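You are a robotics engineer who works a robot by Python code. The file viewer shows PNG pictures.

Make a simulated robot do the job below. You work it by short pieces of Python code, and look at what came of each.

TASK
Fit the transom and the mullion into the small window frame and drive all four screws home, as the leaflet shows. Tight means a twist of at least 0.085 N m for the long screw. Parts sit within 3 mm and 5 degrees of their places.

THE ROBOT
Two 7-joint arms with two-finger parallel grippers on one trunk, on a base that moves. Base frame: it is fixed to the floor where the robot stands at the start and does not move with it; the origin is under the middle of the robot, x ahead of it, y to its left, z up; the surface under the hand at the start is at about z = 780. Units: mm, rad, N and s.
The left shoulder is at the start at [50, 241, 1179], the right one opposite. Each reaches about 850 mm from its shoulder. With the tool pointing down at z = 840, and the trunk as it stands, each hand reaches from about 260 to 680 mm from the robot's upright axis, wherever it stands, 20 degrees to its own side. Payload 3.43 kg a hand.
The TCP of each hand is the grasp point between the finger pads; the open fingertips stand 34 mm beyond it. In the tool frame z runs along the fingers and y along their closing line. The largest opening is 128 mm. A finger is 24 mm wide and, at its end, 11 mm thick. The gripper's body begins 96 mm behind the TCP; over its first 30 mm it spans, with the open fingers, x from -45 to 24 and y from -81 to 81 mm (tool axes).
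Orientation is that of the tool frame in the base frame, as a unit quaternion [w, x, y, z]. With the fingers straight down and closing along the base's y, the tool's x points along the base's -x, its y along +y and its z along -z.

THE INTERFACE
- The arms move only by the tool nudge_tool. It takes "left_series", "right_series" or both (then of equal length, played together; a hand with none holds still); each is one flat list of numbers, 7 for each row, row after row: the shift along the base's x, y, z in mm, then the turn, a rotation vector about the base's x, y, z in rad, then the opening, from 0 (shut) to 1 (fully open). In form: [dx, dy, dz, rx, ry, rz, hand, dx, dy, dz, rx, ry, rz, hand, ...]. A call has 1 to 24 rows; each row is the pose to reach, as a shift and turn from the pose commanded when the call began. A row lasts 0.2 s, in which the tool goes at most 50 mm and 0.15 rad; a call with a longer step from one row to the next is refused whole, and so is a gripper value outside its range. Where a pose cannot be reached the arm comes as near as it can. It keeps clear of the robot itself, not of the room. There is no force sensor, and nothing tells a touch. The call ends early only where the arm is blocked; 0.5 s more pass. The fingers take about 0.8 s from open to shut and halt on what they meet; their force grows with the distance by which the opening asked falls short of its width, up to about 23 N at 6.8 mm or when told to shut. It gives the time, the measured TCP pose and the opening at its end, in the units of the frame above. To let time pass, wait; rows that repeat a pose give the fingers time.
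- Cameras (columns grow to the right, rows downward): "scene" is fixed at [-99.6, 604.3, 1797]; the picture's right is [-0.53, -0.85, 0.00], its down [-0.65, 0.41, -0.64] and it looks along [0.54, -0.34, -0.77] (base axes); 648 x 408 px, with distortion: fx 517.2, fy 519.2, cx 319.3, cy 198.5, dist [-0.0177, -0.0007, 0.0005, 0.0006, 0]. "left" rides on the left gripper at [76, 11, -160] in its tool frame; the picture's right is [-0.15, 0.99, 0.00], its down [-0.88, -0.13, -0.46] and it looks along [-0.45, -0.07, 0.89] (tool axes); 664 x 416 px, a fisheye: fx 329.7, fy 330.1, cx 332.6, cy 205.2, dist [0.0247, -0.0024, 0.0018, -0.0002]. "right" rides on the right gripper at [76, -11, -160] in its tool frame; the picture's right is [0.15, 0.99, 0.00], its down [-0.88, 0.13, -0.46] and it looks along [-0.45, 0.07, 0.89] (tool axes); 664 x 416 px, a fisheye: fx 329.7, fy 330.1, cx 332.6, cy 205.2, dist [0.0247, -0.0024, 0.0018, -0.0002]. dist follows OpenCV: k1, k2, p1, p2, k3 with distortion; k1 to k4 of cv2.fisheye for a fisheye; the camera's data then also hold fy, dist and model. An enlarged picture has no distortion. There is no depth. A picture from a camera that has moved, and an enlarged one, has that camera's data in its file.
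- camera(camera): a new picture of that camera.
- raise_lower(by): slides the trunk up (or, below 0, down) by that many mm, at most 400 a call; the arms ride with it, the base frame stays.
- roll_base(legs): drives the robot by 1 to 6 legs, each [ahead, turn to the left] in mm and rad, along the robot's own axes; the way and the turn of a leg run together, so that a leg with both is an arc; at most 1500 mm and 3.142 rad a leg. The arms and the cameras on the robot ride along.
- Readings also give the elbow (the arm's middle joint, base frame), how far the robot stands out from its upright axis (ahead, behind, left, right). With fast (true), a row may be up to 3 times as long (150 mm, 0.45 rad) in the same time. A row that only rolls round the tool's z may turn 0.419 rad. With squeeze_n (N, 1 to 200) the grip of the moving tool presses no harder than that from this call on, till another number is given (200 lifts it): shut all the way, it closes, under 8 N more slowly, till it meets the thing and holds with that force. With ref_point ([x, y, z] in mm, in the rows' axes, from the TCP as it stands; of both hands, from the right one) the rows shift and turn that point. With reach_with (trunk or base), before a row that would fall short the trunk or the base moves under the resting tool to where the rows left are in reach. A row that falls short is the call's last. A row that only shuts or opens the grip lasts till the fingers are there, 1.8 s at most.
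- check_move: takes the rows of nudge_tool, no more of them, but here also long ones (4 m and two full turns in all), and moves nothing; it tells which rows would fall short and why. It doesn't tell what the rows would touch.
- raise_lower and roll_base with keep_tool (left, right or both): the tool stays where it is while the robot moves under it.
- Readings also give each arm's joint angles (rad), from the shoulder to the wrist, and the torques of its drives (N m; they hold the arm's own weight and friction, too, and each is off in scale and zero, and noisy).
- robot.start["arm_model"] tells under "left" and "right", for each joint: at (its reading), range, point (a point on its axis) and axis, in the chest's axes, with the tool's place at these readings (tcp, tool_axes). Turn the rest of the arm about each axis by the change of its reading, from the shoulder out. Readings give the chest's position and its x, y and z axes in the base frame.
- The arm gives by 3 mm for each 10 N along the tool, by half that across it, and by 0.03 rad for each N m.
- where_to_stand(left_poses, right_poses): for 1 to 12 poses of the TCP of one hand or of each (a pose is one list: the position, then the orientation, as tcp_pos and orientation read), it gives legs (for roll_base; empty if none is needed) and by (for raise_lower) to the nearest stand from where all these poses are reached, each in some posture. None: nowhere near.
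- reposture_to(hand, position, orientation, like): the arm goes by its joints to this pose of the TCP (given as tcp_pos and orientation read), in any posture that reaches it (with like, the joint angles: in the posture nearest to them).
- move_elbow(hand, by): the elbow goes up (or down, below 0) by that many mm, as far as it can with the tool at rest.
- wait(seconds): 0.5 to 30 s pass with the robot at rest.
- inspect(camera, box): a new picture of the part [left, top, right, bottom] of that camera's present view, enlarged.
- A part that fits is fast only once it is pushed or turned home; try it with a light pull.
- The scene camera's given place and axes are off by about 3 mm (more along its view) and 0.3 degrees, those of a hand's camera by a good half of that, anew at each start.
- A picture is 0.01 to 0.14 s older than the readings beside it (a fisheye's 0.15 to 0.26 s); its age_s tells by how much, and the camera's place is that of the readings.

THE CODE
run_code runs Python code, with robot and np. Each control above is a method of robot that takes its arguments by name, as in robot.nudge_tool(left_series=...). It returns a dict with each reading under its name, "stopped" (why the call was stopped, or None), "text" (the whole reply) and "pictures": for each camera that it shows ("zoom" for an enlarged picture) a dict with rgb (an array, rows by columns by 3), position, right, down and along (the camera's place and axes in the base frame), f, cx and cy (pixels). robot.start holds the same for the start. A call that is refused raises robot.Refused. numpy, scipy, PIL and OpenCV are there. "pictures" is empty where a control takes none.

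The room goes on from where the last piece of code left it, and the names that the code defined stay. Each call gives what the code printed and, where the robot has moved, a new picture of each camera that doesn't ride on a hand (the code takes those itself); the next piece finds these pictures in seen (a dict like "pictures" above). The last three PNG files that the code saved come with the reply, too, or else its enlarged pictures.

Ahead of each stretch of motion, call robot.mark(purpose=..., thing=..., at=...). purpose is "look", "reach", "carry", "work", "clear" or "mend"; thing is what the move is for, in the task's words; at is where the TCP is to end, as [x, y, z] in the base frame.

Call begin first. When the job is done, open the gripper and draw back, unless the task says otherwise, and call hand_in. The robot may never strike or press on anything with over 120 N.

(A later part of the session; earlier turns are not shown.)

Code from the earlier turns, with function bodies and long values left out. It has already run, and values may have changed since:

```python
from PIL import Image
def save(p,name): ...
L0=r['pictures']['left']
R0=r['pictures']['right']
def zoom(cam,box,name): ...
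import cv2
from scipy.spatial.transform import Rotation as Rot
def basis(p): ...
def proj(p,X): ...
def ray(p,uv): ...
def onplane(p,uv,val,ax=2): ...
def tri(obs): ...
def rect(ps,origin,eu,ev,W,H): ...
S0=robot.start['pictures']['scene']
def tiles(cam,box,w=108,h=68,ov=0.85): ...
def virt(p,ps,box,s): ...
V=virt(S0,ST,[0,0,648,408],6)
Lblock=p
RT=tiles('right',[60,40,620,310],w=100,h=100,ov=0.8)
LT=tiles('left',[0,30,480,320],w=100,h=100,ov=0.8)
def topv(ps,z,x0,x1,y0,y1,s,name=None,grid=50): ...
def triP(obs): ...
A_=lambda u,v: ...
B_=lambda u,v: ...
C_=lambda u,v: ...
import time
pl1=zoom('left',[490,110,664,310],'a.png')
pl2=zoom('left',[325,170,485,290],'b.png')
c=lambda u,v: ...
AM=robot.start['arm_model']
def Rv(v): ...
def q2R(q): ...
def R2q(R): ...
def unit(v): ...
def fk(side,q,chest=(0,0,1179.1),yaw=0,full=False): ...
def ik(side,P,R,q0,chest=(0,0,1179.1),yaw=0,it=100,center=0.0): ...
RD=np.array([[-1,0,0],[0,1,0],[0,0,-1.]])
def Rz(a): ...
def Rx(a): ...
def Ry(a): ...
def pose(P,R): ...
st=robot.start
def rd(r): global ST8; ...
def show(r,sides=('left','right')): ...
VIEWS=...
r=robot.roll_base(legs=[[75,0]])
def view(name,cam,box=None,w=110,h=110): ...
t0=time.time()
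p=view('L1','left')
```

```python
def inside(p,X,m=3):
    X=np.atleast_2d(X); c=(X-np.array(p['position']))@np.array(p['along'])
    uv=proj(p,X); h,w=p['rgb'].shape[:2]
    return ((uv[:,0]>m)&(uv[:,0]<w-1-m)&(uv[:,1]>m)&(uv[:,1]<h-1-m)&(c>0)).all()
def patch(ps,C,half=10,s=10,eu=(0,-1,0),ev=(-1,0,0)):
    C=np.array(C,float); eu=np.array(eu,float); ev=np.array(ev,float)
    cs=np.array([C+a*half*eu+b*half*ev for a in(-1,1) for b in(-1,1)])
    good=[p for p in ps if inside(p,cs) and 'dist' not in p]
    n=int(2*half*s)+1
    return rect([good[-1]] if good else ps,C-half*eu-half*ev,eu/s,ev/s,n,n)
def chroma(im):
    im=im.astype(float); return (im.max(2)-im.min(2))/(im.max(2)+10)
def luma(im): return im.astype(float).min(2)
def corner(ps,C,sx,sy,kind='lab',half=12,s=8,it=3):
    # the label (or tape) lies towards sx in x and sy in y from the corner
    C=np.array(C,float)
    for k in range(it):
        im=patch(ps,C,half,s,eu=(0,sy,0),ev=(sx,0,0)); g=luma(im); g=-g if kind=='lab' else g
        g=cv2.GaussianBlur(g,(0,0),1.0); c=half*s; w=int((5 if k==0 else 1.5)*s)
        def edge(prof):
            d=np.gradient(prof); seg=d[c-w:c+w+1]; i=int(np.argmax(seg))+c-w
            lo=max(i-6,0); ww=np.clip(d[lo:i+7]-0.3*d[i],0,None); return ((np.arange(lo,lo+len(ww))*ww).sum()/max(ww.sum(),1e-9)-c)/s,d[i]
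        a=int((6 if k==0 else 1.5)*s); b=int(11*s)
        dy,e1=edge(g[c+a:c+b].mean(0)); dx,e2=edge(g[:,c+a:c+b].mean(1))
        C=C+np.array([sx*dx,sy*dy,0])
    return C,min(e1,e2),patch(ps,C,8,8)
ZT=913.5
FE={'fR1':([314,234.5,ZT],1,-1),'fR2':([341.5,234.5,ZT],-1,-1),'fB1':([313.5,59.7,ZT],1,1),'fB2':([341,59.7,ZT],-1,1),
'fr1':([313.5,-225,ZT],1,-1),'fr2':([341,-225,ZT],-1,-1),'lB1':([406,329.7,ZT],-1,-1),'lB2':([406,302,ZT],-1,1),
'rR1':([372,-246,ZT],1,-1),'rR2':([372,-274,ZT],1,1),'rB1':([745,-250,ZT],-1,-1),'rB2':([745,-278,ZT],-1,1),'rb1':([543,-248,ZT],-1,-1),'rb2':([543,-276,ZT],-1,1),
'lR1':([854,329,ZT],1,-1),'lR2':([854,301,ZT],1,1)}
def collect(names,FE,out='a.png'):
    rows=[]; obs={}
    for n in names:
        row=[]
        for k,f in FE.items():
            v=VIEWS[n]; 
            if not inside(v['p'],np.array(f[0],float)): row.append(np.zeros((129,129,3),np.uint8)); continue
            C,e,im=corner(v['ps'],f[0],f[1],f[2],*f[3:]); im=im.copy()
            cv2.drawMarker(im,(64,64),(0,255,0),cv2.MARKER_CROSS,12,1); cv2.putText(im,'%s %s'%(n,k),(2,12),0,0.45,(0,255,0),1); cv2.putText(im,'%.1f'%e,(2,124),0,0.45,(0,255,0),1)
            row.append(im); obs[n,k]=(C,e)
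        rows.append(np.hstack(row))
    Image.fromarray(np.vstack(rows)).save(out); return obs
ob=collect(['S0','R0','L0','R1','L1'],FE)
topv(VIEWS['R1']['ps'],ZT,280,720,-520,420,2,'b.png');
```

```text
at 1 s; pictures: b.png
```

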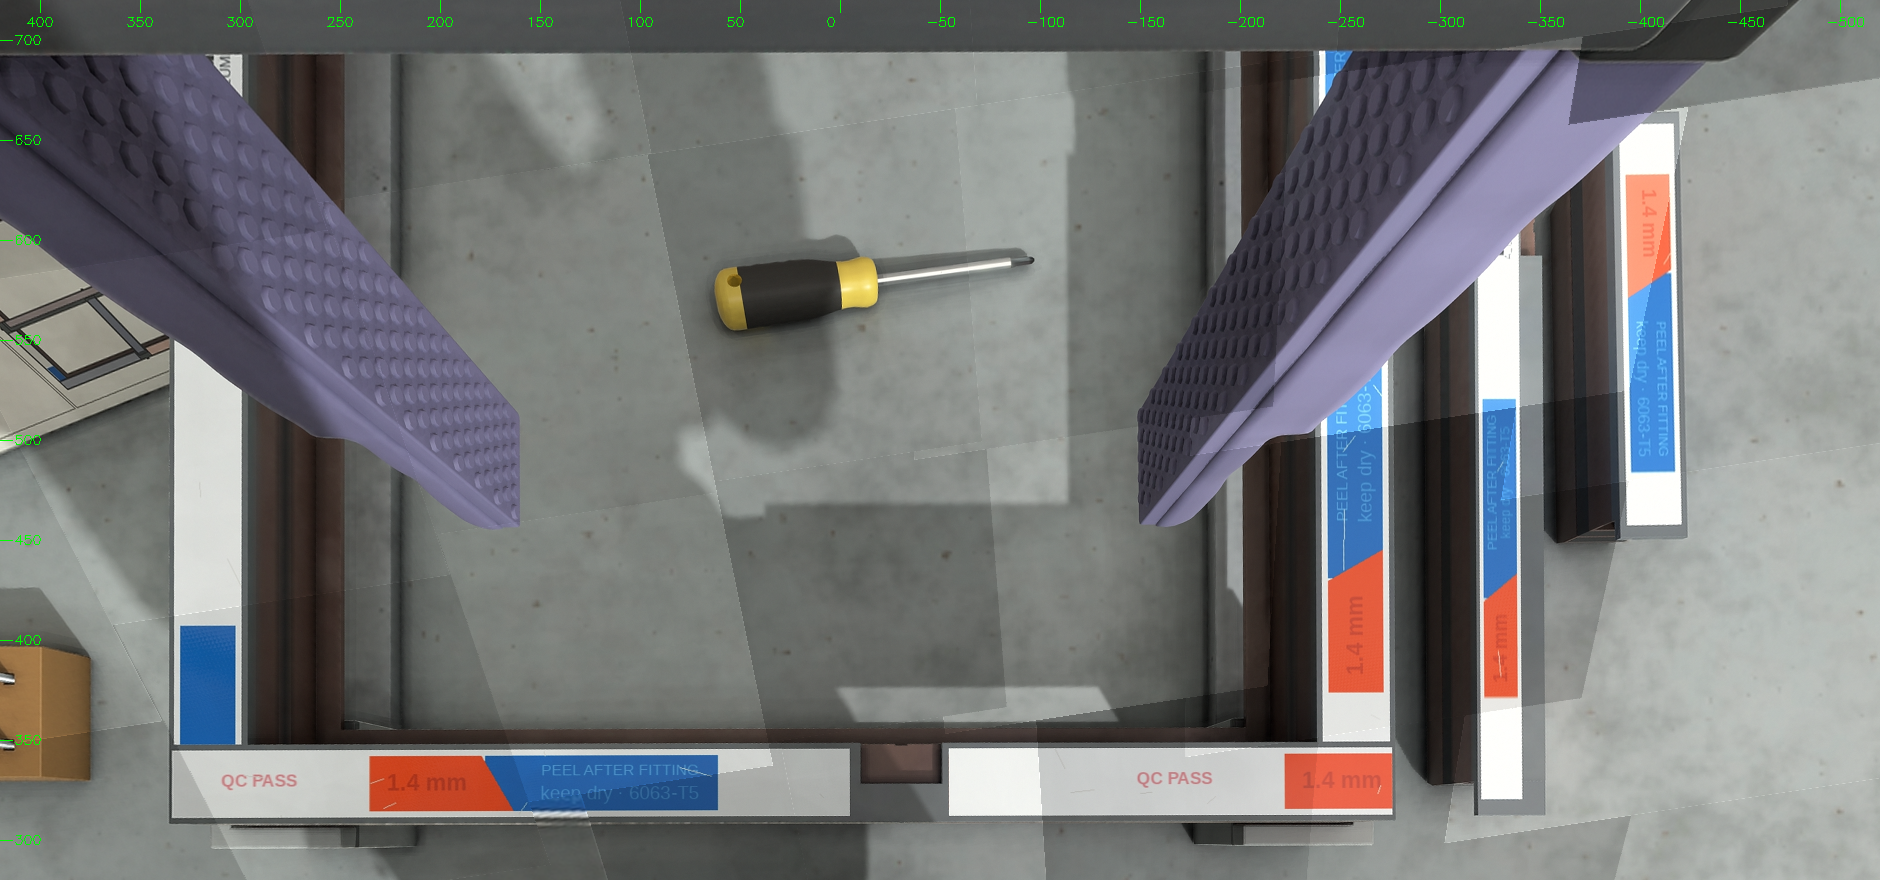

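View /workdir/runs/start0/a.png

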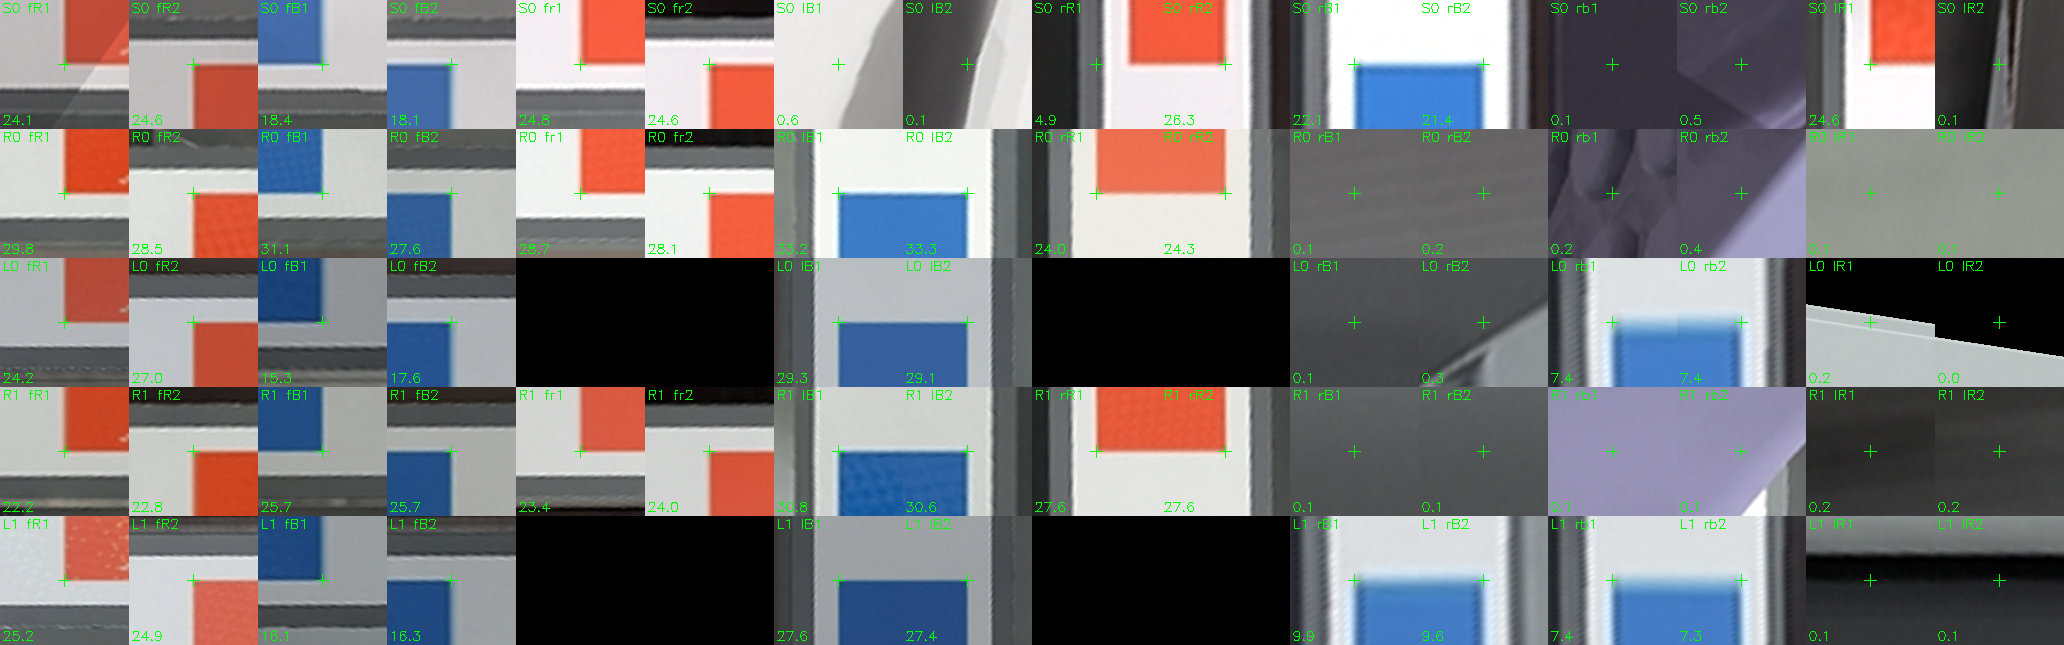

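```python
def Tcam(p): 
    T=np.eye(4); T[:3,:3]=Rot.from_matrix(basis(p).T).as_matrix(); T[:3,3]=p['position']; return T
def Ttcp(st,side):
    T=np.eye(4); T[:3,:3]=q2R(st[side+'_orientation']); T[:3,3]=st[side+'_tcp_pos']; return T
def withT(p,T):
    q=dict(p); q['position']=T[:3,3].copy(); q['right']=T[:3,0].copy(); q['down']=T[:3,1].copy(); q['along']=T[:3,2].copy(); return q
np.set_printoptions(precision=4,suppress=True,linewidth=170)
MG={}
for n in ['R0','R1','L0','L1']:
    v=VIEWS[n]; M=np.linalg.inv(Ttcp(v['st'],v['cam']))@Tcam(v['p']); print(n,M[:3,3],Rot.from_matrix(M[:3,:3]).as_rotvec()); MG.setdefault(v['cam'],[]).append(M)
    s=v['st']; P,R=fk(v['cam'],s[v['cam']+'_joint angles'],(0,0,0)); C=np.array(s['chest axes']).T
    print('   fk',C@P+s['chest position'],'read',s[v['cam']+'_tcp_pos'])
ims=[]
for n in ['R1','L1']:
    v=VIEWS[n]; M=MG[v['cam']][1]; ps=[withT(p,M) for p in v['ps']]
    for sy in (1,-1):
        im=rect(ps,[30,sy*64,-100],[0,0,0.1],[-0.1,0,0],1500,480)
        for z in (-96,0,34): cv2.line(im,((z+100)*10,0),((z+100)*10,479),(0,255,0),1)
        for x in (-12,12): cv2.line(im,(0,(30-x)*10),(1499,(30-x)*10),(0,255,0),1)
        ims.append(im)
Image.fromarray(np.vstack(ims)).save('a.png')
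```

```text
R0 [  75.128   -13.9498 -159.8   ] [-0.3893 -0.3375  1.3983]
   fk [ 303.6709  -11.8462 1218.0627] read [303.7, -11.8, 1218.6]
R1 [  76.4214  -10.6472 -160.9   ] [-0.3891 -0.3353  1.3963]
   fk [ 378.6982  -12.6462 1217.3499] read [380.2, -13.4, 1217.0]
L0 [  75.9218   10.8482 -158.7   ] [-0.3517 -0.4054  1.6829]
   fk [ 363.9205  414.6268 1138.9561] read [364.1, 414.3, 1138.1]
L1 [  77.226    12.9456 -160.6   ] [-0.3508 -0.4059  1.6813]
   fk [ 438.6055  413.4481 1138.4832] read [440.6, 412.9, 1137.8]
at 1 s; pictures: a.png
```

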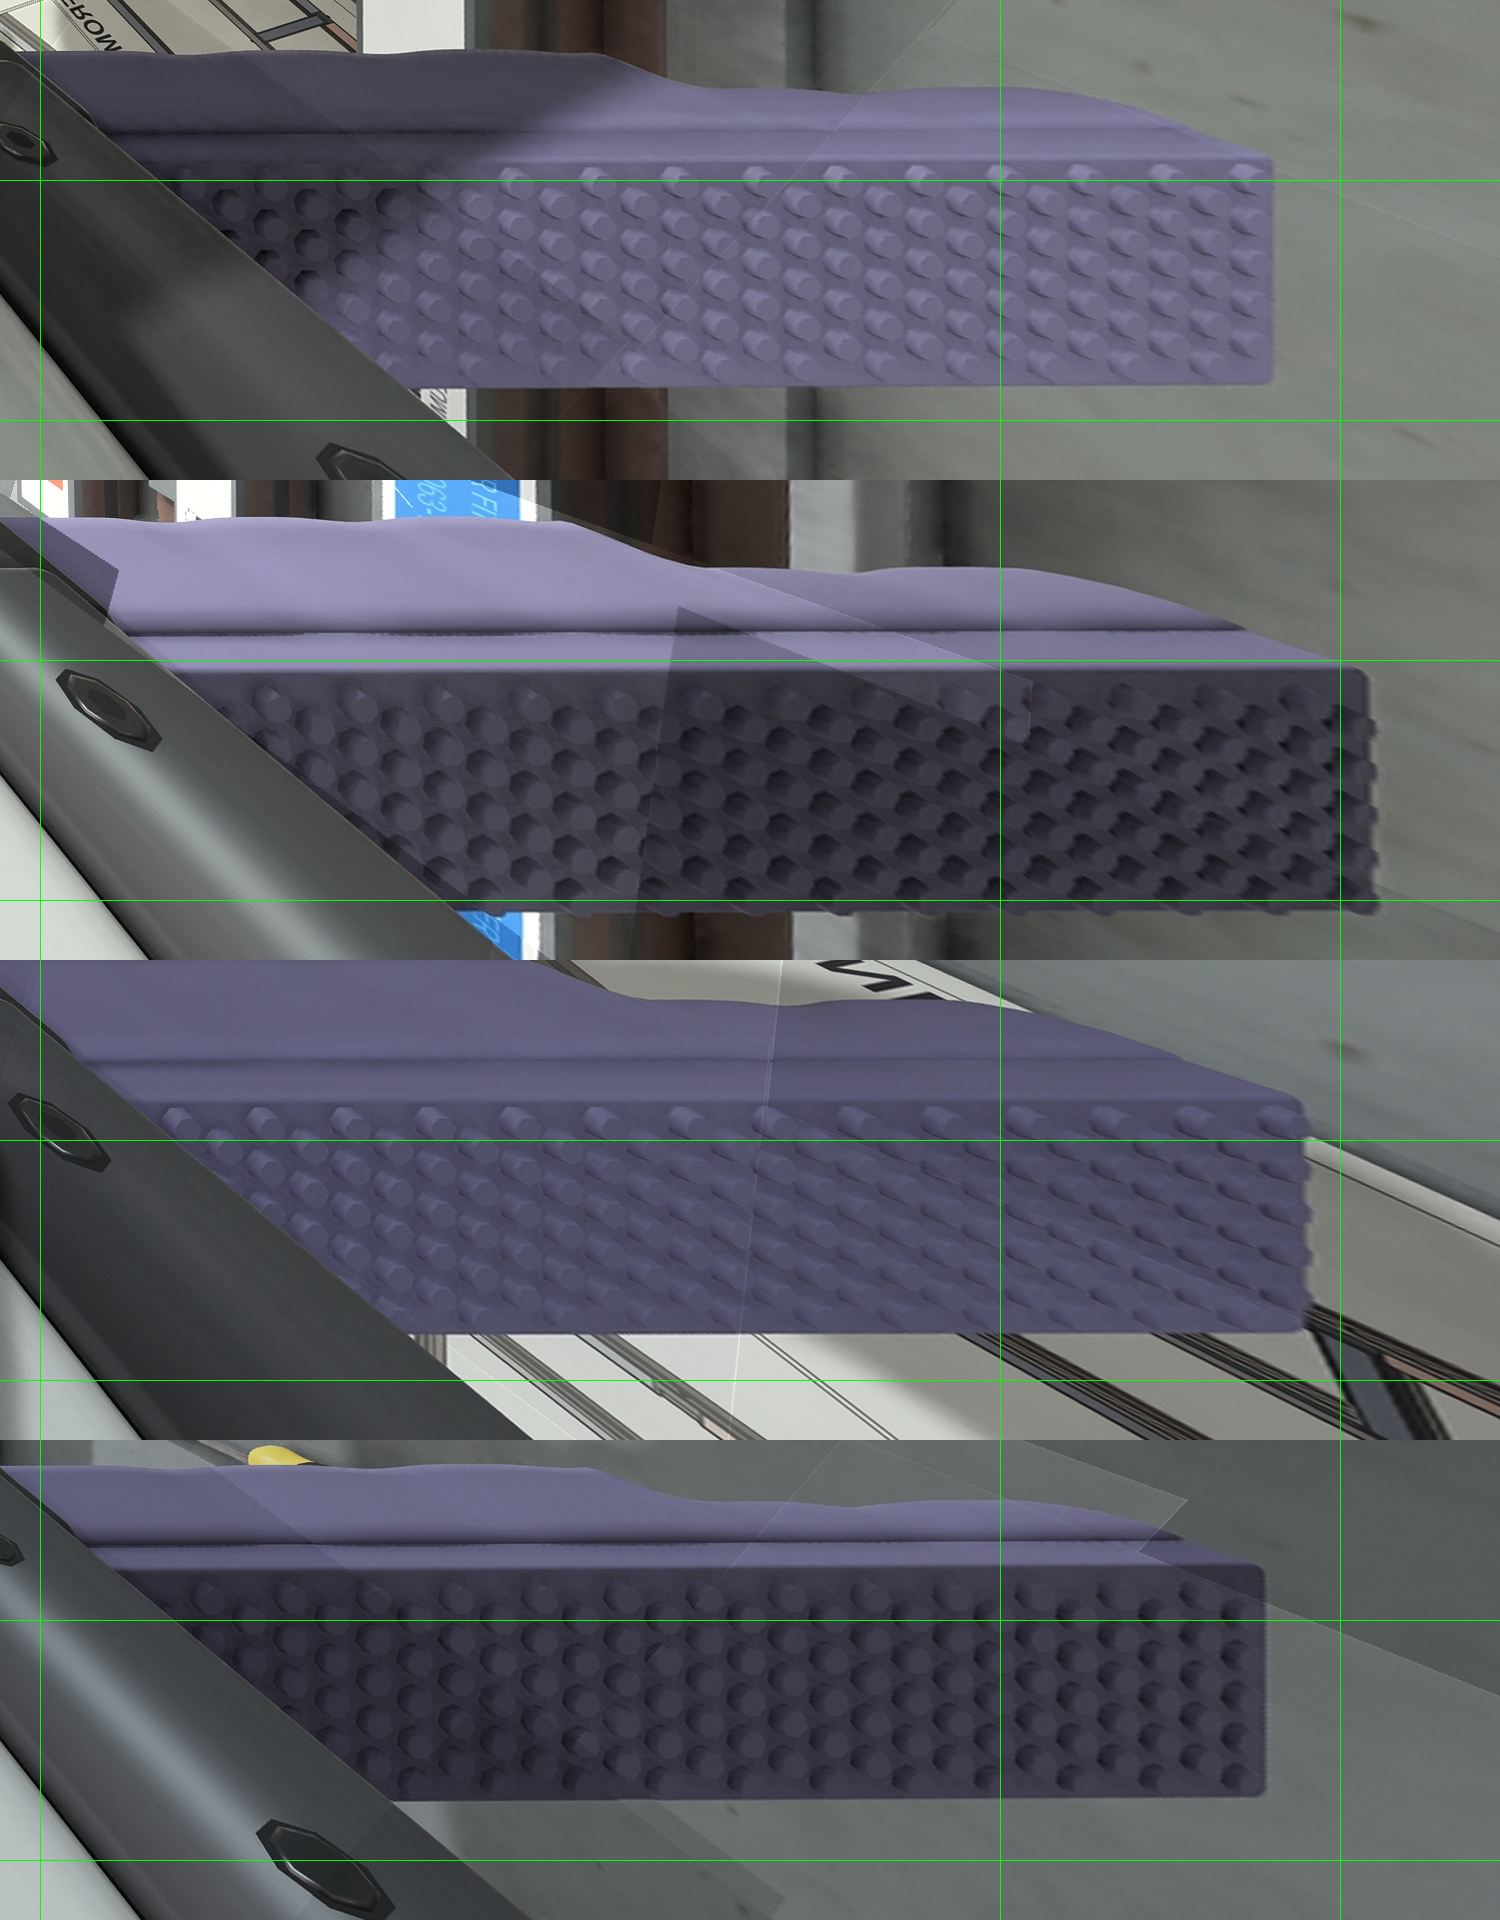

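```python
ims=[]
for n in ['R1','L1']:
    v=VIEWS[n]; M=MG[v['cam']][1]; ps=[withT(p,M) for p in v['ps']]
    im=rect(ps,[24,-90,-90],[0,0.1,0],[0,0,-0.1],1800,400)
    for y in range(-80,81,20): cv2.line(im,((y+90)*10,0),((y+90)*10,20),(0,255,0),1)
    cv2.line(im,(0,60),(1799,60),(0,255,0),1)
    ims.append(im)
Image.fromarray(np.vstack(ims)).save('a.png')
# the hand as the scene camera saw it at the start
T=Ttcp(robot.start,'right'); pv=withT(V,np.linalg.inv(T)@Tcam(V))
im=rect([pv],[24,110,-260],[0,-0.25,0],[0,0,0.25],880,1240)
im2=rect([pv],[-80,68,-260],[0.25,0,0],[0,0,0.25],880,1240)
for I,o,sg in((im,110,-1),(im2,-80,1)):
    for z in range(-260,50,20): cv2.line(I,(0,(z+260)*4),(15,(z+260)*4),(0,255,0),1); cv2.putText(I,str(z),(16,(z+260)*4+4),0,0.45,(0,255,0),1)
    for k in range(10,220,20): cv2.line(I,(k*4,0),(k*4,15),(0,255,0),1); cv2.putText(I,str(o+sg*k),(k*4-12,28),0,0.45,(0,255,0),1)
Image.fromarray(np.hstack([im,im2])).save('b.png')
```

```text
at 1 s; pictures: a.png, b.png
```

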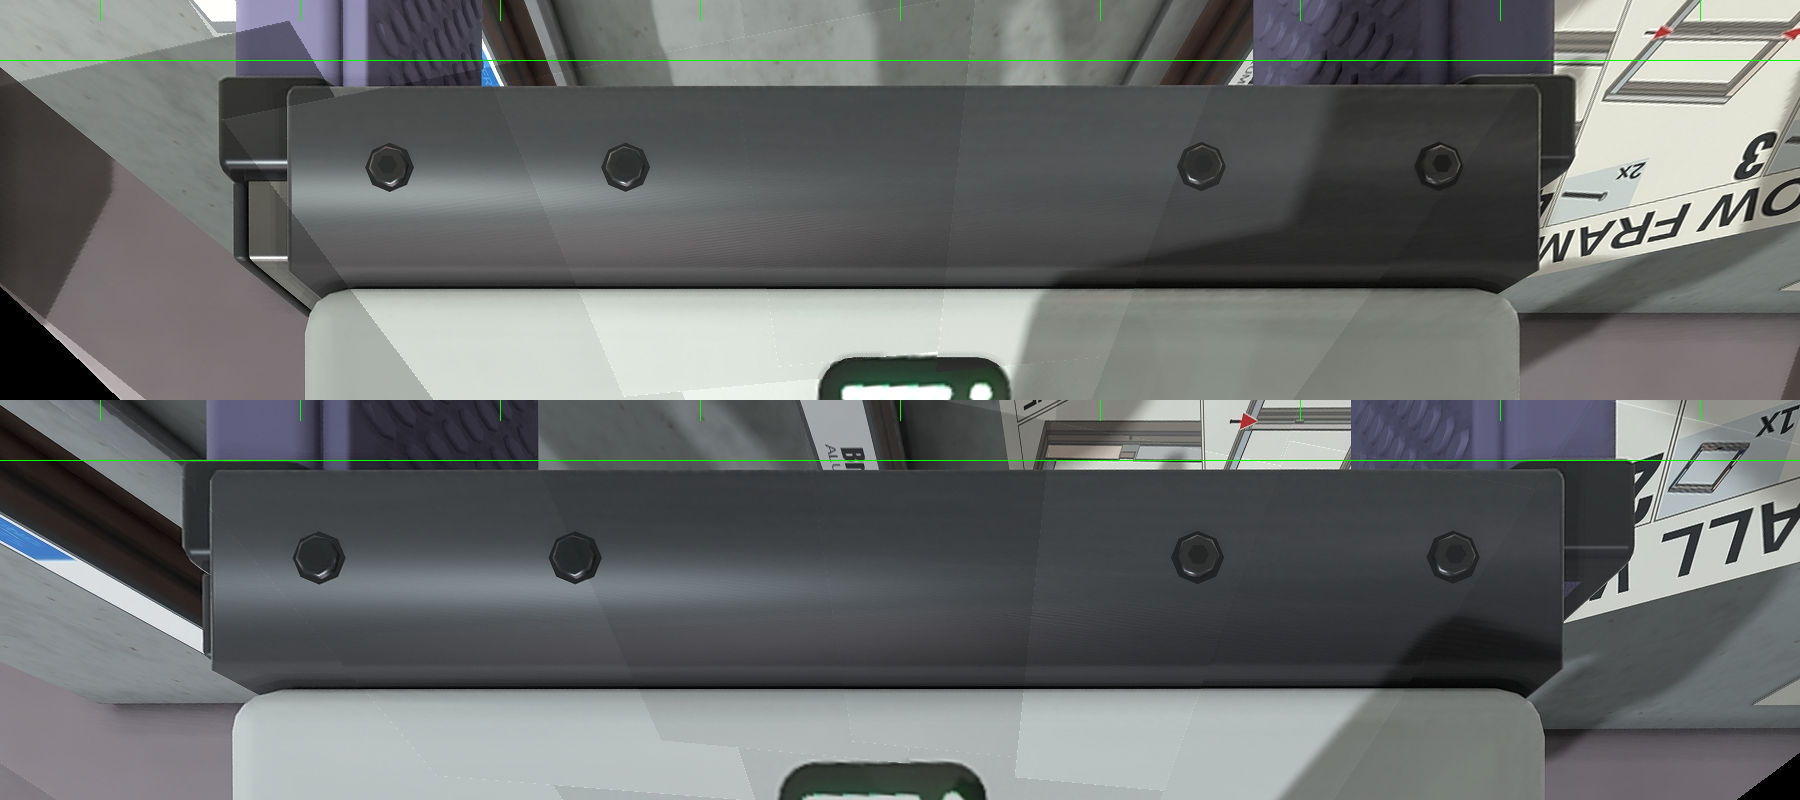

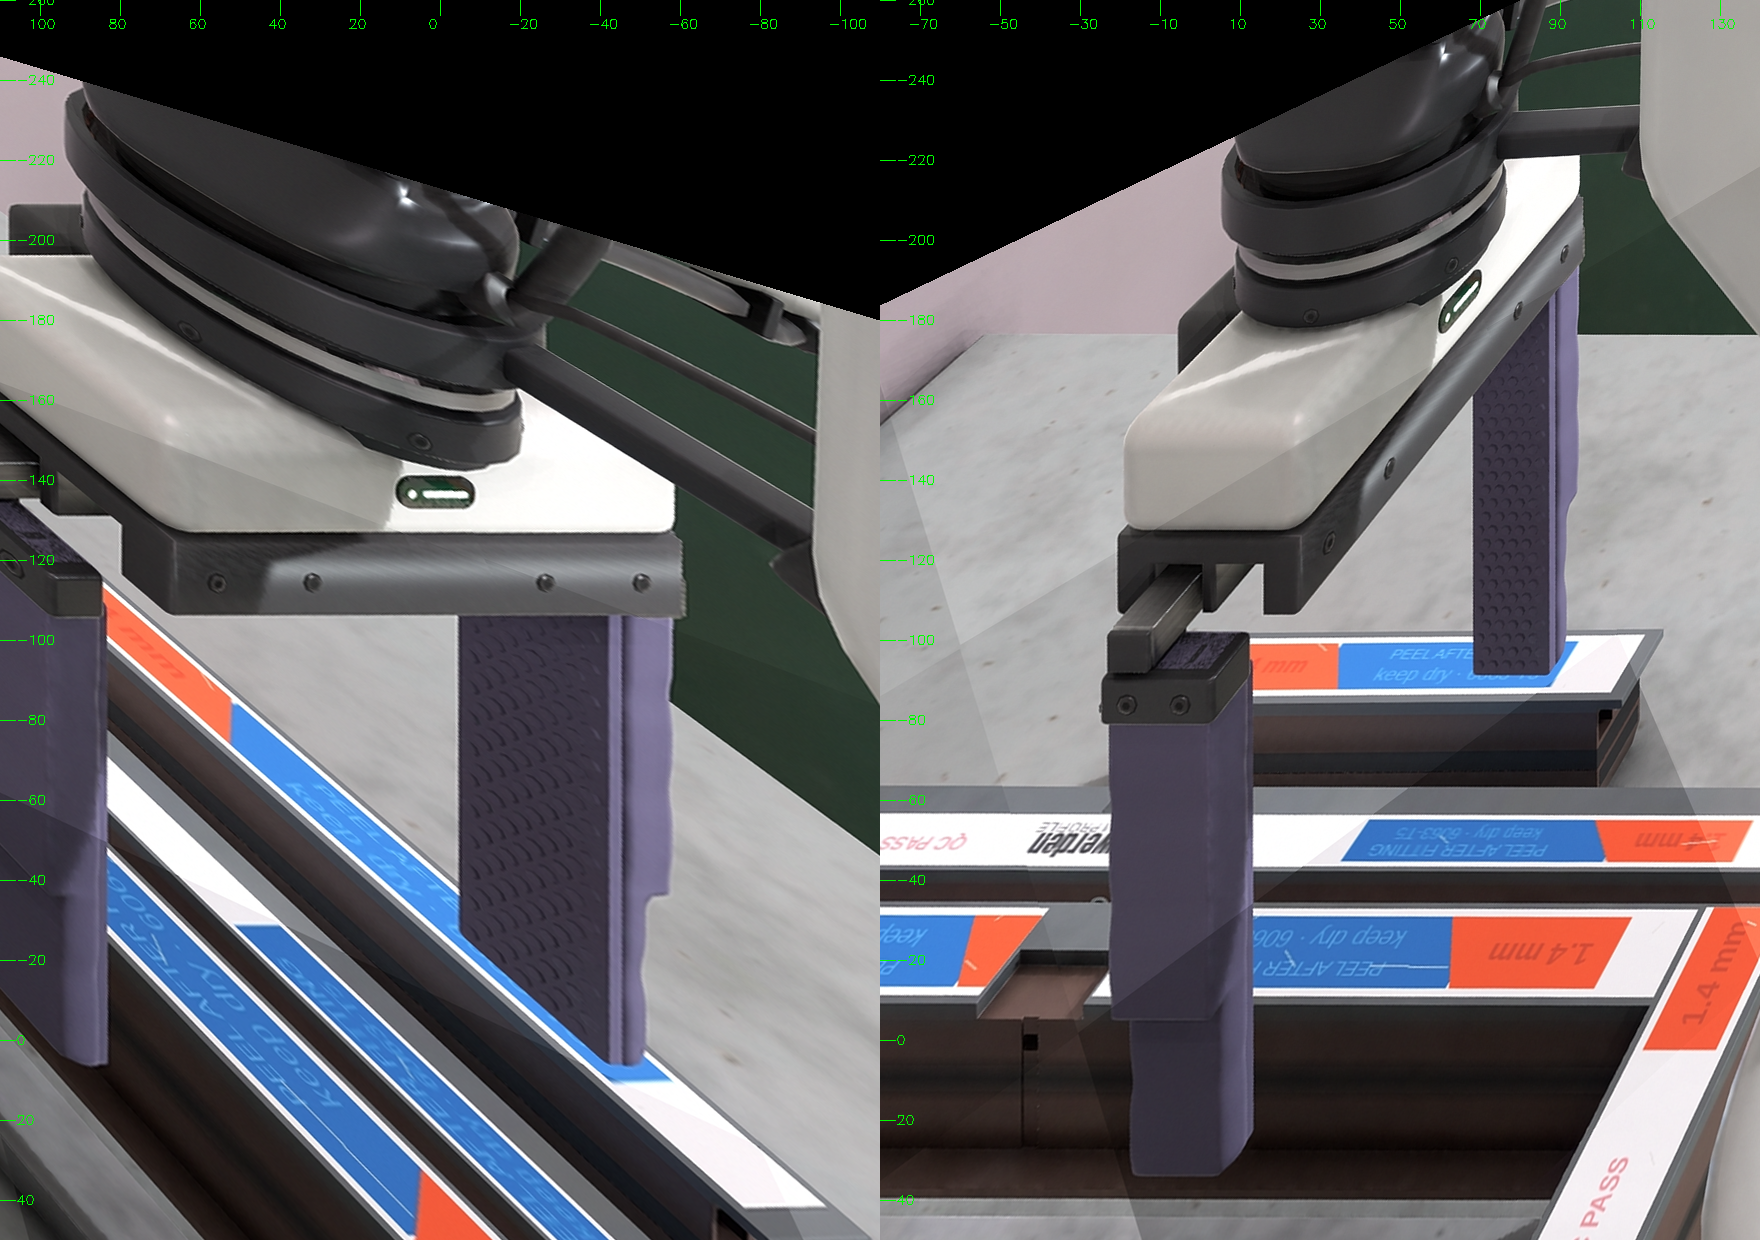

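```python
from scipy.optimize import least_squares
def Tof(v):
    T=np.eye(4); T[:3,:3]=Rv(v[3:6]); T[:3,3]=v[:3]; return T
def camdir(M,P): return unit(M[:3,:3].T@(np.array(P,float)-M[:3,3]))
OBS={}
def padpt(sy,u,v): return [30-v/10,sy*64,u/10-100]
for side,pads,bol in (('right',{1:([(200,162),(1260,158)],[(420,389),(1260,385)],[(1273,180),(1273,370)]),-1:([(200,191),(1350,188)],[(500,432),(1350,430)],[(1370,210),(1370,410)])},[(389.5,167),(625.5,167),(1201,166),(1439,165)]),
                 ('left',{1:([(170,143),(1290,140)],[(420,374),(1290,372)],[(1305,160),(1305,360)]),-1:([(130,130),(1250,125)],[(400,361),(1250,357)],[(1266,140),(1266,340)])},[(319,158),(575,158),(1198,157),(1453,157)])):
    M=MG[side][1]; o=[]
    for sy,(up,lo,tip) in pads.items():
        for kind,L in (('up',up),('lo',lo),('tip',tip)):
            for u,v in L: o.append((kind,sy,camdir(M,padpt(sy,u,v))))
    for i,(u,v) in enumerate(bol): o.append(('bolt',i,camdir(M,[24,u/10-90,-90-v/10])))
    OBS[side]=o
def nominal(side):
    M=MG[side][0].copy(); M[:3,:3]=Rot.from_matrix([m[:3,:3] for m in MG[side]]).mean().as_matrix(); M[:3,3]=[76,11 if side=='left' else -11,-160]; return M
def mount(side,v):
    M=nominal(side); M[:3,3]+=v[:3]; M[:3,:3]=Rv(v[3:6])@M[:3,:3]; return M
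def fres(x):
    w,h,zt,a,b,zb,xb=x[12:]; res=[]
    for k,side in enumerate(('right','left')):
        v=x[6*k:6*k+6]; M=mount(side,v); o=M[:3,3]
        for kind,i,d in OBS[side]:
            d=M[:3,:3]@d
            if kind=='bolt':
                P=np.array([xb,[-a,-b,b,a][i],zb]); res+=list(np.cross(unit(P-o),d)/0.0007)
            else:
                P=o+d*(i*(64+h)-o[1])/d[1]
                res.append({'up':(P[0]-w/2)/0.15,'lo':(P[0]+w/2)/0.15,'tip':(P[2]-zt)/0.3}[kind])
        res+=list(v[:3]/2)+list(v[3:]/0.004)
    res+=[(w-24)/1,(h-0.5)/0.6,(zt-34)/0.3]
    return np.array(res)
s=least_squares(fres,np.r_[np.zeros(12),24,0.5,34,55,30,-106,24]); print(s.x,s.cost); print(np.sqrt(np.diag(np.linalg.inv(s.jac.T@s.jac)))); print(np.round(s.fun,1))
FX=s.x.copy(); MT={'right':mount('right',FX[:6]),'left':mount('left',FX[6:12])}; print(MT)
```

```text
[   0.9651   -1.1217   -0.9597    0.0003   -0.0028    0.0001   -2.313     2.4264    2.6051   -0.0009   -0.0032   -0.0013   23.6074    0.9833   33.963    53.6445
   29.4576 -105.6294   23.1283] 11.180246636972528
[0.4413 0.1725 1.0699 0.0006 0.0008 0.0008 0.4248 0.1843 1.0511 0.0006 0.0009 0.0008 0.1497 0.3579 0.297  0.4647 0.2588 0.8588 0.3899]
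[-0.2 -0.4 -0.3 -0.  -0.6 -0.7  1.3  1.2 -0.3 -0.3  0.4 -0.2 -0.1 -0.3 -0.3 -0.2 -0.6 -0.4  0.4  0.1  0.3  0.3  0.7 -0.5  0.5 -0.6 -0.5  0.1 -0.7  0.  -1.9 -1.1  0.4
  1.2  0.4  0.   0.6  0.6 -0.3 -0.4  0.3  0.2  0.2 -0.   0.1  0.2 -0.3  0.  -0.4  0.3 -0.5 -0.   0.1 -0.1 -1.2  1.2  1.3 -0.2 -0.8 -0.3 -0.4  0.8 -0.1]
{'right': array([[   0.1443,   -0.8798,   -0.4529,   76.9651],
       [   0.9895,    0.1286,    0.0655,  -12.1217],
       [   0.0007,   -0.4577,    0.8891, -160.9597],
       [   0.    ,    0.    ,    0.    ,    1.    ]]), 'left': array([[  -0.145 ,   -0.8788,   -0.4546,   73.687 ],
       [   0.9894,   -0.1298,   -0.0647,   13.4264],
       [  -0.0021,   -0.4591,    0.8884, -157.3949],
       [   0.    ,    0.    ,    0.    ,    1.    ]])}
at 1 s; pictures: none, as the robot has not moved
```

```python
for n in ['R0','R1','L0','L1']:
    v=VIEWS[n]; print(n,v['p']['position'],v['ps'][-1]['position'],v['p']['along'],(Tcam(v['p'])@np.linalg.inv(nominal(v['cam'])))[:3,3])
def handpose(v):
    side=v['cam']; s=v['st']; A=Ttcp(s,side); B=Tcam(v['p'])@np.linalg.inv(nominal(side))
    T=np.eye(4); T[:3,:3]=Rot.from_matrix([A[:3,:3],B[:3,:3]]).mean().as_matrix(); T[:3,3]=(A[:3,3]+B[:3,3])/2; return T
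BO={}  # (view,feature)->direction in camera axes
def addobs(ob,thr=7,skip=()):
    for (n,k),(C,e) in ob.items():
        if e>thr and (n,k) not in skip: BO[n,k]=(camdir(Tcam(VIEWS[n].get('pc',VIEWS[n]['p'])),C), 0.00025 if e>14 else 0.0008)
addobs(ob)
PT={k:np.array(f[0],float) for k,f in FE.items()}
def addpix(k,X0,lst,sig=0.0004):
    PT[k]=np.array(X0,float)
    for n,p,uv in lst: BO[n,k]=(basis(p)@ray(p,uv),sig)
for i,(sv,lv) in enumerate([((612,249),(113,592)),((387,861),(508,106)),((820,614),(84,177)),((840,700),(60,160))]):
    addpix('blk%d'%i,[350,500,820],[('S0',V,(1100+sv[0]/2,1750+sv[1]/2)),('L0',Lblock,lv)])
cc=lambda u,v:('S0',V,(u,v+700))
addpix('lf1',[584,817,1019],[cc(29,951),('L0',pl1,(437,454))],0.001)
addpix('lf2',[458,766,799],[cc(585,1517),('L0',pl1,(131,160))],0.001)
addpix('lf3',[566,487,805],[cc(1228,884),('L0',pl2,(254,246))],0.001)
def addP(k,X0,lst,sig=0.0008):
    PT[k]=np.array(X0,float)
    for n,(o,P) in lst: BO[n,k]=(camdir(Tcam(VIEWS[n]['p']),P),sig)
D_=lambda u,v:(None,[720-v/2,420-u/2,ZT])
addP('tip',[665,-118,795],[('R0',A_(1046,617)),('S0',C_(942,706)),('R1',D_(1033,260))])
addP('hang',[641,67,816],[('R0',A_(731,633)),('S0',C_(627,722)),('R1',D_(735,281))])
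addP('holeF',[308,-32,902],[('R0',A_(906,1182)),('S0',C_(921,1270))])
FE2={'tR1':([375.5,-361,858],1,-1),'tR2':([375.5,-379.3,858],1,1),'tB1':([546,-361,858],-1,-1),'tB2':([546,-379.5,858],-1,1),'mB1':([497,-428,863],1,-1),'mB2':([497,-452,863],1,1)}
ob2=collect(['S0','R0','R1'],FE2)
```

```text
R0 [ 228.6  -25.9 1378.4] [ 228.6  -25.9 1378.4] [ 0.451   0.0659 -0.8901] [ 304.7044  -14.8867 1218.4505]
R1 [ 303.8  -24.2 1377.9] [ 303.8  -24.2 1377.9] [ 0.4496  0.0675 -0.8907] [ 379.6511  -12.9095 1217.8496]
L0 [ 288.2  425.3 1296.8] [ 288.2  425.3 1296.8] [ 0.4516 -0.0667 -0.8897] [ 364.1956  414.1939 1136.8052]
L1 [ 363.4  426.  1298.4] [ 363.4  426.  1298.4] [ 0.4514 -0.0672 -0.8898] [ 439.3601  414.8021 1138.3948]
at 1 s; pictures: a.png
```

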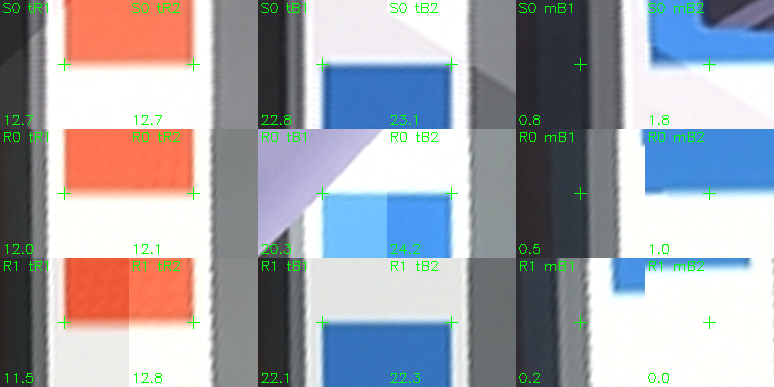

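```python
for k,f in FE2.items():
    if k[0]=='t': PT[k]=np.array(f[0],float)
addobs(ob2)
FE3={'mB1':([497,-436,858],1,-1),'mB2':([497,-462,858],1,1)}
ob3=collect(['S0','R0','R1'],FE3); addobs(ob3)
for k,f in FE3.items(): PT[k]=np.array(f[0],float)
FRAMEK=set(FE)
def BA(verbose=True):
    global ZT,TS,MT
    names=sorted({n for n,k in BO if VIEWS[n]['cam']!='scene'}); ks=sorted({k for n,k in BO})
    HP={n:handpose(VIEWS[n]) for n in names}
    def unpack(x):
        fx=x[:19]; Ts=Tcam(S0); Ts[:3,3]+=x[19:22]; Ts[:3,:3]=Rv(x[22:25])@Ts[:3,:3]; zt=x[25]
        M={'right':mount('right',fx[:6]),'left':mount('left',fx[6:12])}; T={}; H={}
        for i,n in enumerate(names):
            v=x[26+6*i:32+6*i]; h=HP[n].copy(); h[:3,3]+=v[:3]; h[:3,:3]=Rv(v[3:])@h[:3,:3]; H[n]=h; T[n]=h@M[VIEWS[n]['cam']]
        P=dict(zip(ks,x[26+6*len(names):].reshape(-1,3)))
        return fx,Ts,zt,M,T,H,P
    def res(x):
        fx,Ts,zt,M,T,H,P=unpack(x); r=list(fres(fx))+list(x[19:22]/3.5)+list(x[22:25]/0.005)
        for i,n in enumerate(names): v=x[26+6*i:32+6*i]; r+=list(v[:3]/0.6)+list(v[3:]/0.0009)
        for k in ks:
            r+=list((P[k]-PT[k])/200)
            if k in FRAMEK: r.append((P[k][2]-zt)/0.05)
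        for (n,k),(d,sg) in BO.items():
            Tt=T.get(n,Ts); e=(camdir(Tt,P[k])-d)/sg; r+=list(e)
        return np.array(r)
    x0=np.r_[FX,np.zeros(6),ZT,np.zeros(6*len(names)),np.array([PT[k] for k in ks]).ravel()]
    s=least_squares(res,x0,x_scale='jac',loss='soft_l1',f_scale=2)
    fx,TS,ZT,MT,T,H,P=unpack(s.x); PT.update(P); FX[:]=fx
    for n,v in VIEWS.items():
        if v['cam']=='scene': v['T']=TS
        elif n in T: v['T']=T[n]; v['H']=H[n]
    if verbose:
        sd=np.sqrt(np.diag(np.linalg.inv(s.jac.T@s.jac)))
        print('cost',s.cost,'ZT',ZT,sd[25],'scene',s.x[19:25],sd[19:25]); print('mounts',fx[:12])
        for i,n in enumerate(names): print(n,s.x[26+6*i:32+6*i])
        for k in ks: print(k,np.round(P[k],2),[(n,round(float(np.linalg.norm(camdir(T.get(n,TS),P[k])-d)*1000),2)) for (n,kk),(d,sg) in BO.items() if kk==k])
BA()
def fixed(n): v=VIEWS[n]; return [withT(p,v['T']) for p in v['ps']]
```

```text
cost 23.015060541770747 ZT 909.1475885420583 1.2870731143448542 scene [-0.9898 -1.2802 -1.2206  0.0034  0.0024  0.0018] [1.5122 1.161  1.9407 0.001  0.0016 0.0009]
mounts [ 1.0305 -1.078  -1.0945  0.0005 -0.0029  0.0004 -2.2664  2.4142  2.4703 -0.0009 -0.0031 -0.0014]
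L0 [ 0.6418 -0.0906  0.2441 -0.0006 -0.0002  0.0004]
L1 [-0.8847  0.4444 -0.0717 -0.      0.0002 -0.0005]
R0 [ 1.0611 -0.0814 -0.9742 -0.0001  0.0002  0.0002]
R1 [-0.7261 -0.2112  0.7346 -0.0005 -0.0004 -0.0006]
blk0 [419.26 489.68 811.3 ] [('S0', 0.26), ('L0', 0.11)]
blk1 [339.23 568.78 812.91] [('S0', 0.11), ('L0', 0.05)]
blk2 [339.88 489.79 812.47] [('S0', 0.22), ('L0', 0.09)]
blk3 [339.54 489.76 777.87] [('S0', 0.08), ('L0', 0.04)]
fB1 [315.43  60.42 909.14] [('S0', 0.05), ('R0', 0.1), ('L0', 0.05), ('R1', 0.09), ('L1', 0.05)]
fB2 [343.43  60.44 909.14] [('S0', 0.07), ('R0', 0.07), ('L0', 0.08), ('R1', 0.14), ('L1', 0.08)]
fR1 [315.23 236.63 909.16] [('S0', 0.07), ('R0', 0.02), ('L0', 0.06), ('R1', 0.13), ('L1', 0.09)]
fR2 [343.18 236.66 909.16] [('S0', 0.17), ('R0', 0.04), ('L0', 0.08), ('R1', 0.1), ('L1', 0.11)]
fr1 [ 315.77 -226.56  909.15] [('S0', 0.13), ('R0', 0.09), ('R1', 0.04)]
fr2 [ 343.73 -226.55  909.15] [('S0', 0.12), ('R0', 0.11), ('R1', 0.08)]
hang [643.97  68.   808.93] [('R0', 0.46), ('S0', 0.32), ('R1', 0.58)]
holeF [309.39 -32.81 893.01] [('R0', 0.08), ('S0', 0.19)]
lB1 [409.27 332.54 909.14] [('R0', 0.04), ('L0', 0.03), ('R1', 0.08), ('L1', 0.02)]
lB2 [409.3  304.54 909.15] [('R0', 0.06), ('L0', 0.05), ('R1', 0.08), ('L1', 0.04)]
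lR1 [851.85 333.74 909.15] [('S0', 0.0)]
lf1 [ 584.25  820.12 1017.69] [('S0', 0.95), ('L0', 0.48)]
lf2 [462.   771.51 791.33] [('S0', 0.56), ('L0', 0.3)]
lf3 [574.44 490.78 790.03] [('S0', 0.72), ('L0', 0.34)]
mB2 [ 500.79 -464.96  862.52] [('R0', 0.0)]
rB1 [ 742.26 -247.66  909.15] [('S0', 0.04), ('L1', 0.23)]
rB2 [ 742.22 -275.52  909.15] [('S0', 0.02), ('L1', 0.15)]
rR1 [ 374.65 -248.96  909.15] [('R0', 0.09), ('R1', 0.09)]
rR2 [ 374.66 -276.87  909.15] [('S0', 0.05), ('R0', 0.03), ('R1', 0.04)]
rb1 [ 550.69 -248.42  909.15] [('L0', 0.08), ('L1', 0.07)]
rb2 [ 550.65 -276.38  909.15] [('L0', 0.13), ('L1', 0.13)]
tB1 [ 559.7  -376.72  832.84] [('S0', 0.1), ('R0', 0.15), ('R1', 0.14)]
tB2 [ 559.38 -395.81  833.54] [('S0', 0.08), ('R0', 0.06), ('R1', 0.09)]
tR1 [ 383.55 -376.52  833.69] [('S0', 0.06), ('R0', 0.11), ('R1', 0.09)]
tR2 [ 383.46 -395.97  833.96] [('S0', 0.07), ('R0', 0.08), ('R1', 0.06)]
tip [ 671.46 -119.52  784.95] [('R0', 0.18), ('S0', 0.1), ('R1', 0.13)]
at 1 s; pictures: a.png
```

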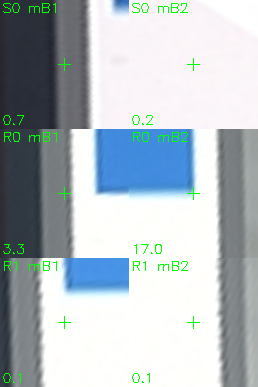

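```python
def tile_(ps,C,half,s,lab,eu=(0,-1,0),ev=(-1,0,0),step=10,gain=1.0):
    im=patch(ps,C,half,s,eu,ev)
    if gain!=1: im=(255*(im/255.)**(1/gain)).astype(np.uint8)
    im=im.copy(); C=np.array(C,float); iu=int(np.argmax(np.abs(eu))); iv=int(np.argmax(np.abs(ev))); n=im.shape[0]
    for ax,i,e in ((0,iu,eu[iu]),(1,iv,ev[iv])):
        for val in np.arange(np.ceil((C[i]-half)),C[i]+half,1):
            k=int(round(((val-C[i])*e+half)*s)); big=(val%step==0); L=12 if big else (7 if val%5==0 else 3)
            if ax==0:
                cv2.line(im,(k,0),(k,L),(0,255,0),1)
                if big: cv2.putText(im,'%d'%val,(k-14,24),0,0.4,(0,255,0),1)
            else:
                cv2.line(im,(0,k),(L,k),(0,255,0),1)
                if big: cv2.putText(im,'%d'%val,(14,k+4),0,0.4,(0,255,0),1)
    cv2.putText(im,lab,(n//2-30,n-6),0,0.55,(255,255,0),1); return im
def grid(ims,nc,name):
    h=max(i.shape[0] for i in ims); w=max(i.shape[1] for i in ims); nr=-(-len(ims)//nc); out=np.zeros((nr*h,nc*w,3),np.uint8)
    for k,i in enumerate(ims): out[k//nc*h:k//nc*h+i.shape[0],k%nc*w:k%nc*w+i.shape[1]]=i
    Image.fromarray(out).save(name)
ims=[tile_(fixed('L1'),[586,318,ZT],30,8,'L1 left',gain=1.4),tile_(fixed('L0'),[586,318,ZT],30,8,'L0 left',gain=1.4),tile_(fixed('S0'),[586,-262,ZT],30,8,'S0 right',gain=1.4),tile_(fixed('L1'),[586,-262,ZT],30,8,'L1 right',gain=1.4),
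tile_(fixed('R1'),[329,-32,ZT],30,8,'R1 front',gain=1.4),tile_(fixed('S0'),[329,-32,ZT],30,8,'S0 front',gain=1.4),
tile_(fixed('R1'),[325,-392,833.5],30,8,'R1 tr near',gain=1.4),tile_(fixed('S0'),[890,-392,833.5],30,8,'S0 tr far',gain=1.4),
tile_(fixed('R1'),[480,-470,833.5],30,8,'R1 mu near',gain=1.4),tile_(fixed('R1'),[720,-470,833.5],30,8,'R1 mu far',gain=1.4),tile_(fixed('R1'),[660,-392,833.5],30,8,'R1 tr notch',gain=1.4),tile_(fixed('S0'),[480,-470,833.5],30,8,'S0 mu near',gain=1.4)]
grid(ims,4,'a.png')
```

```text
at 1 s; pictures: a.png
```

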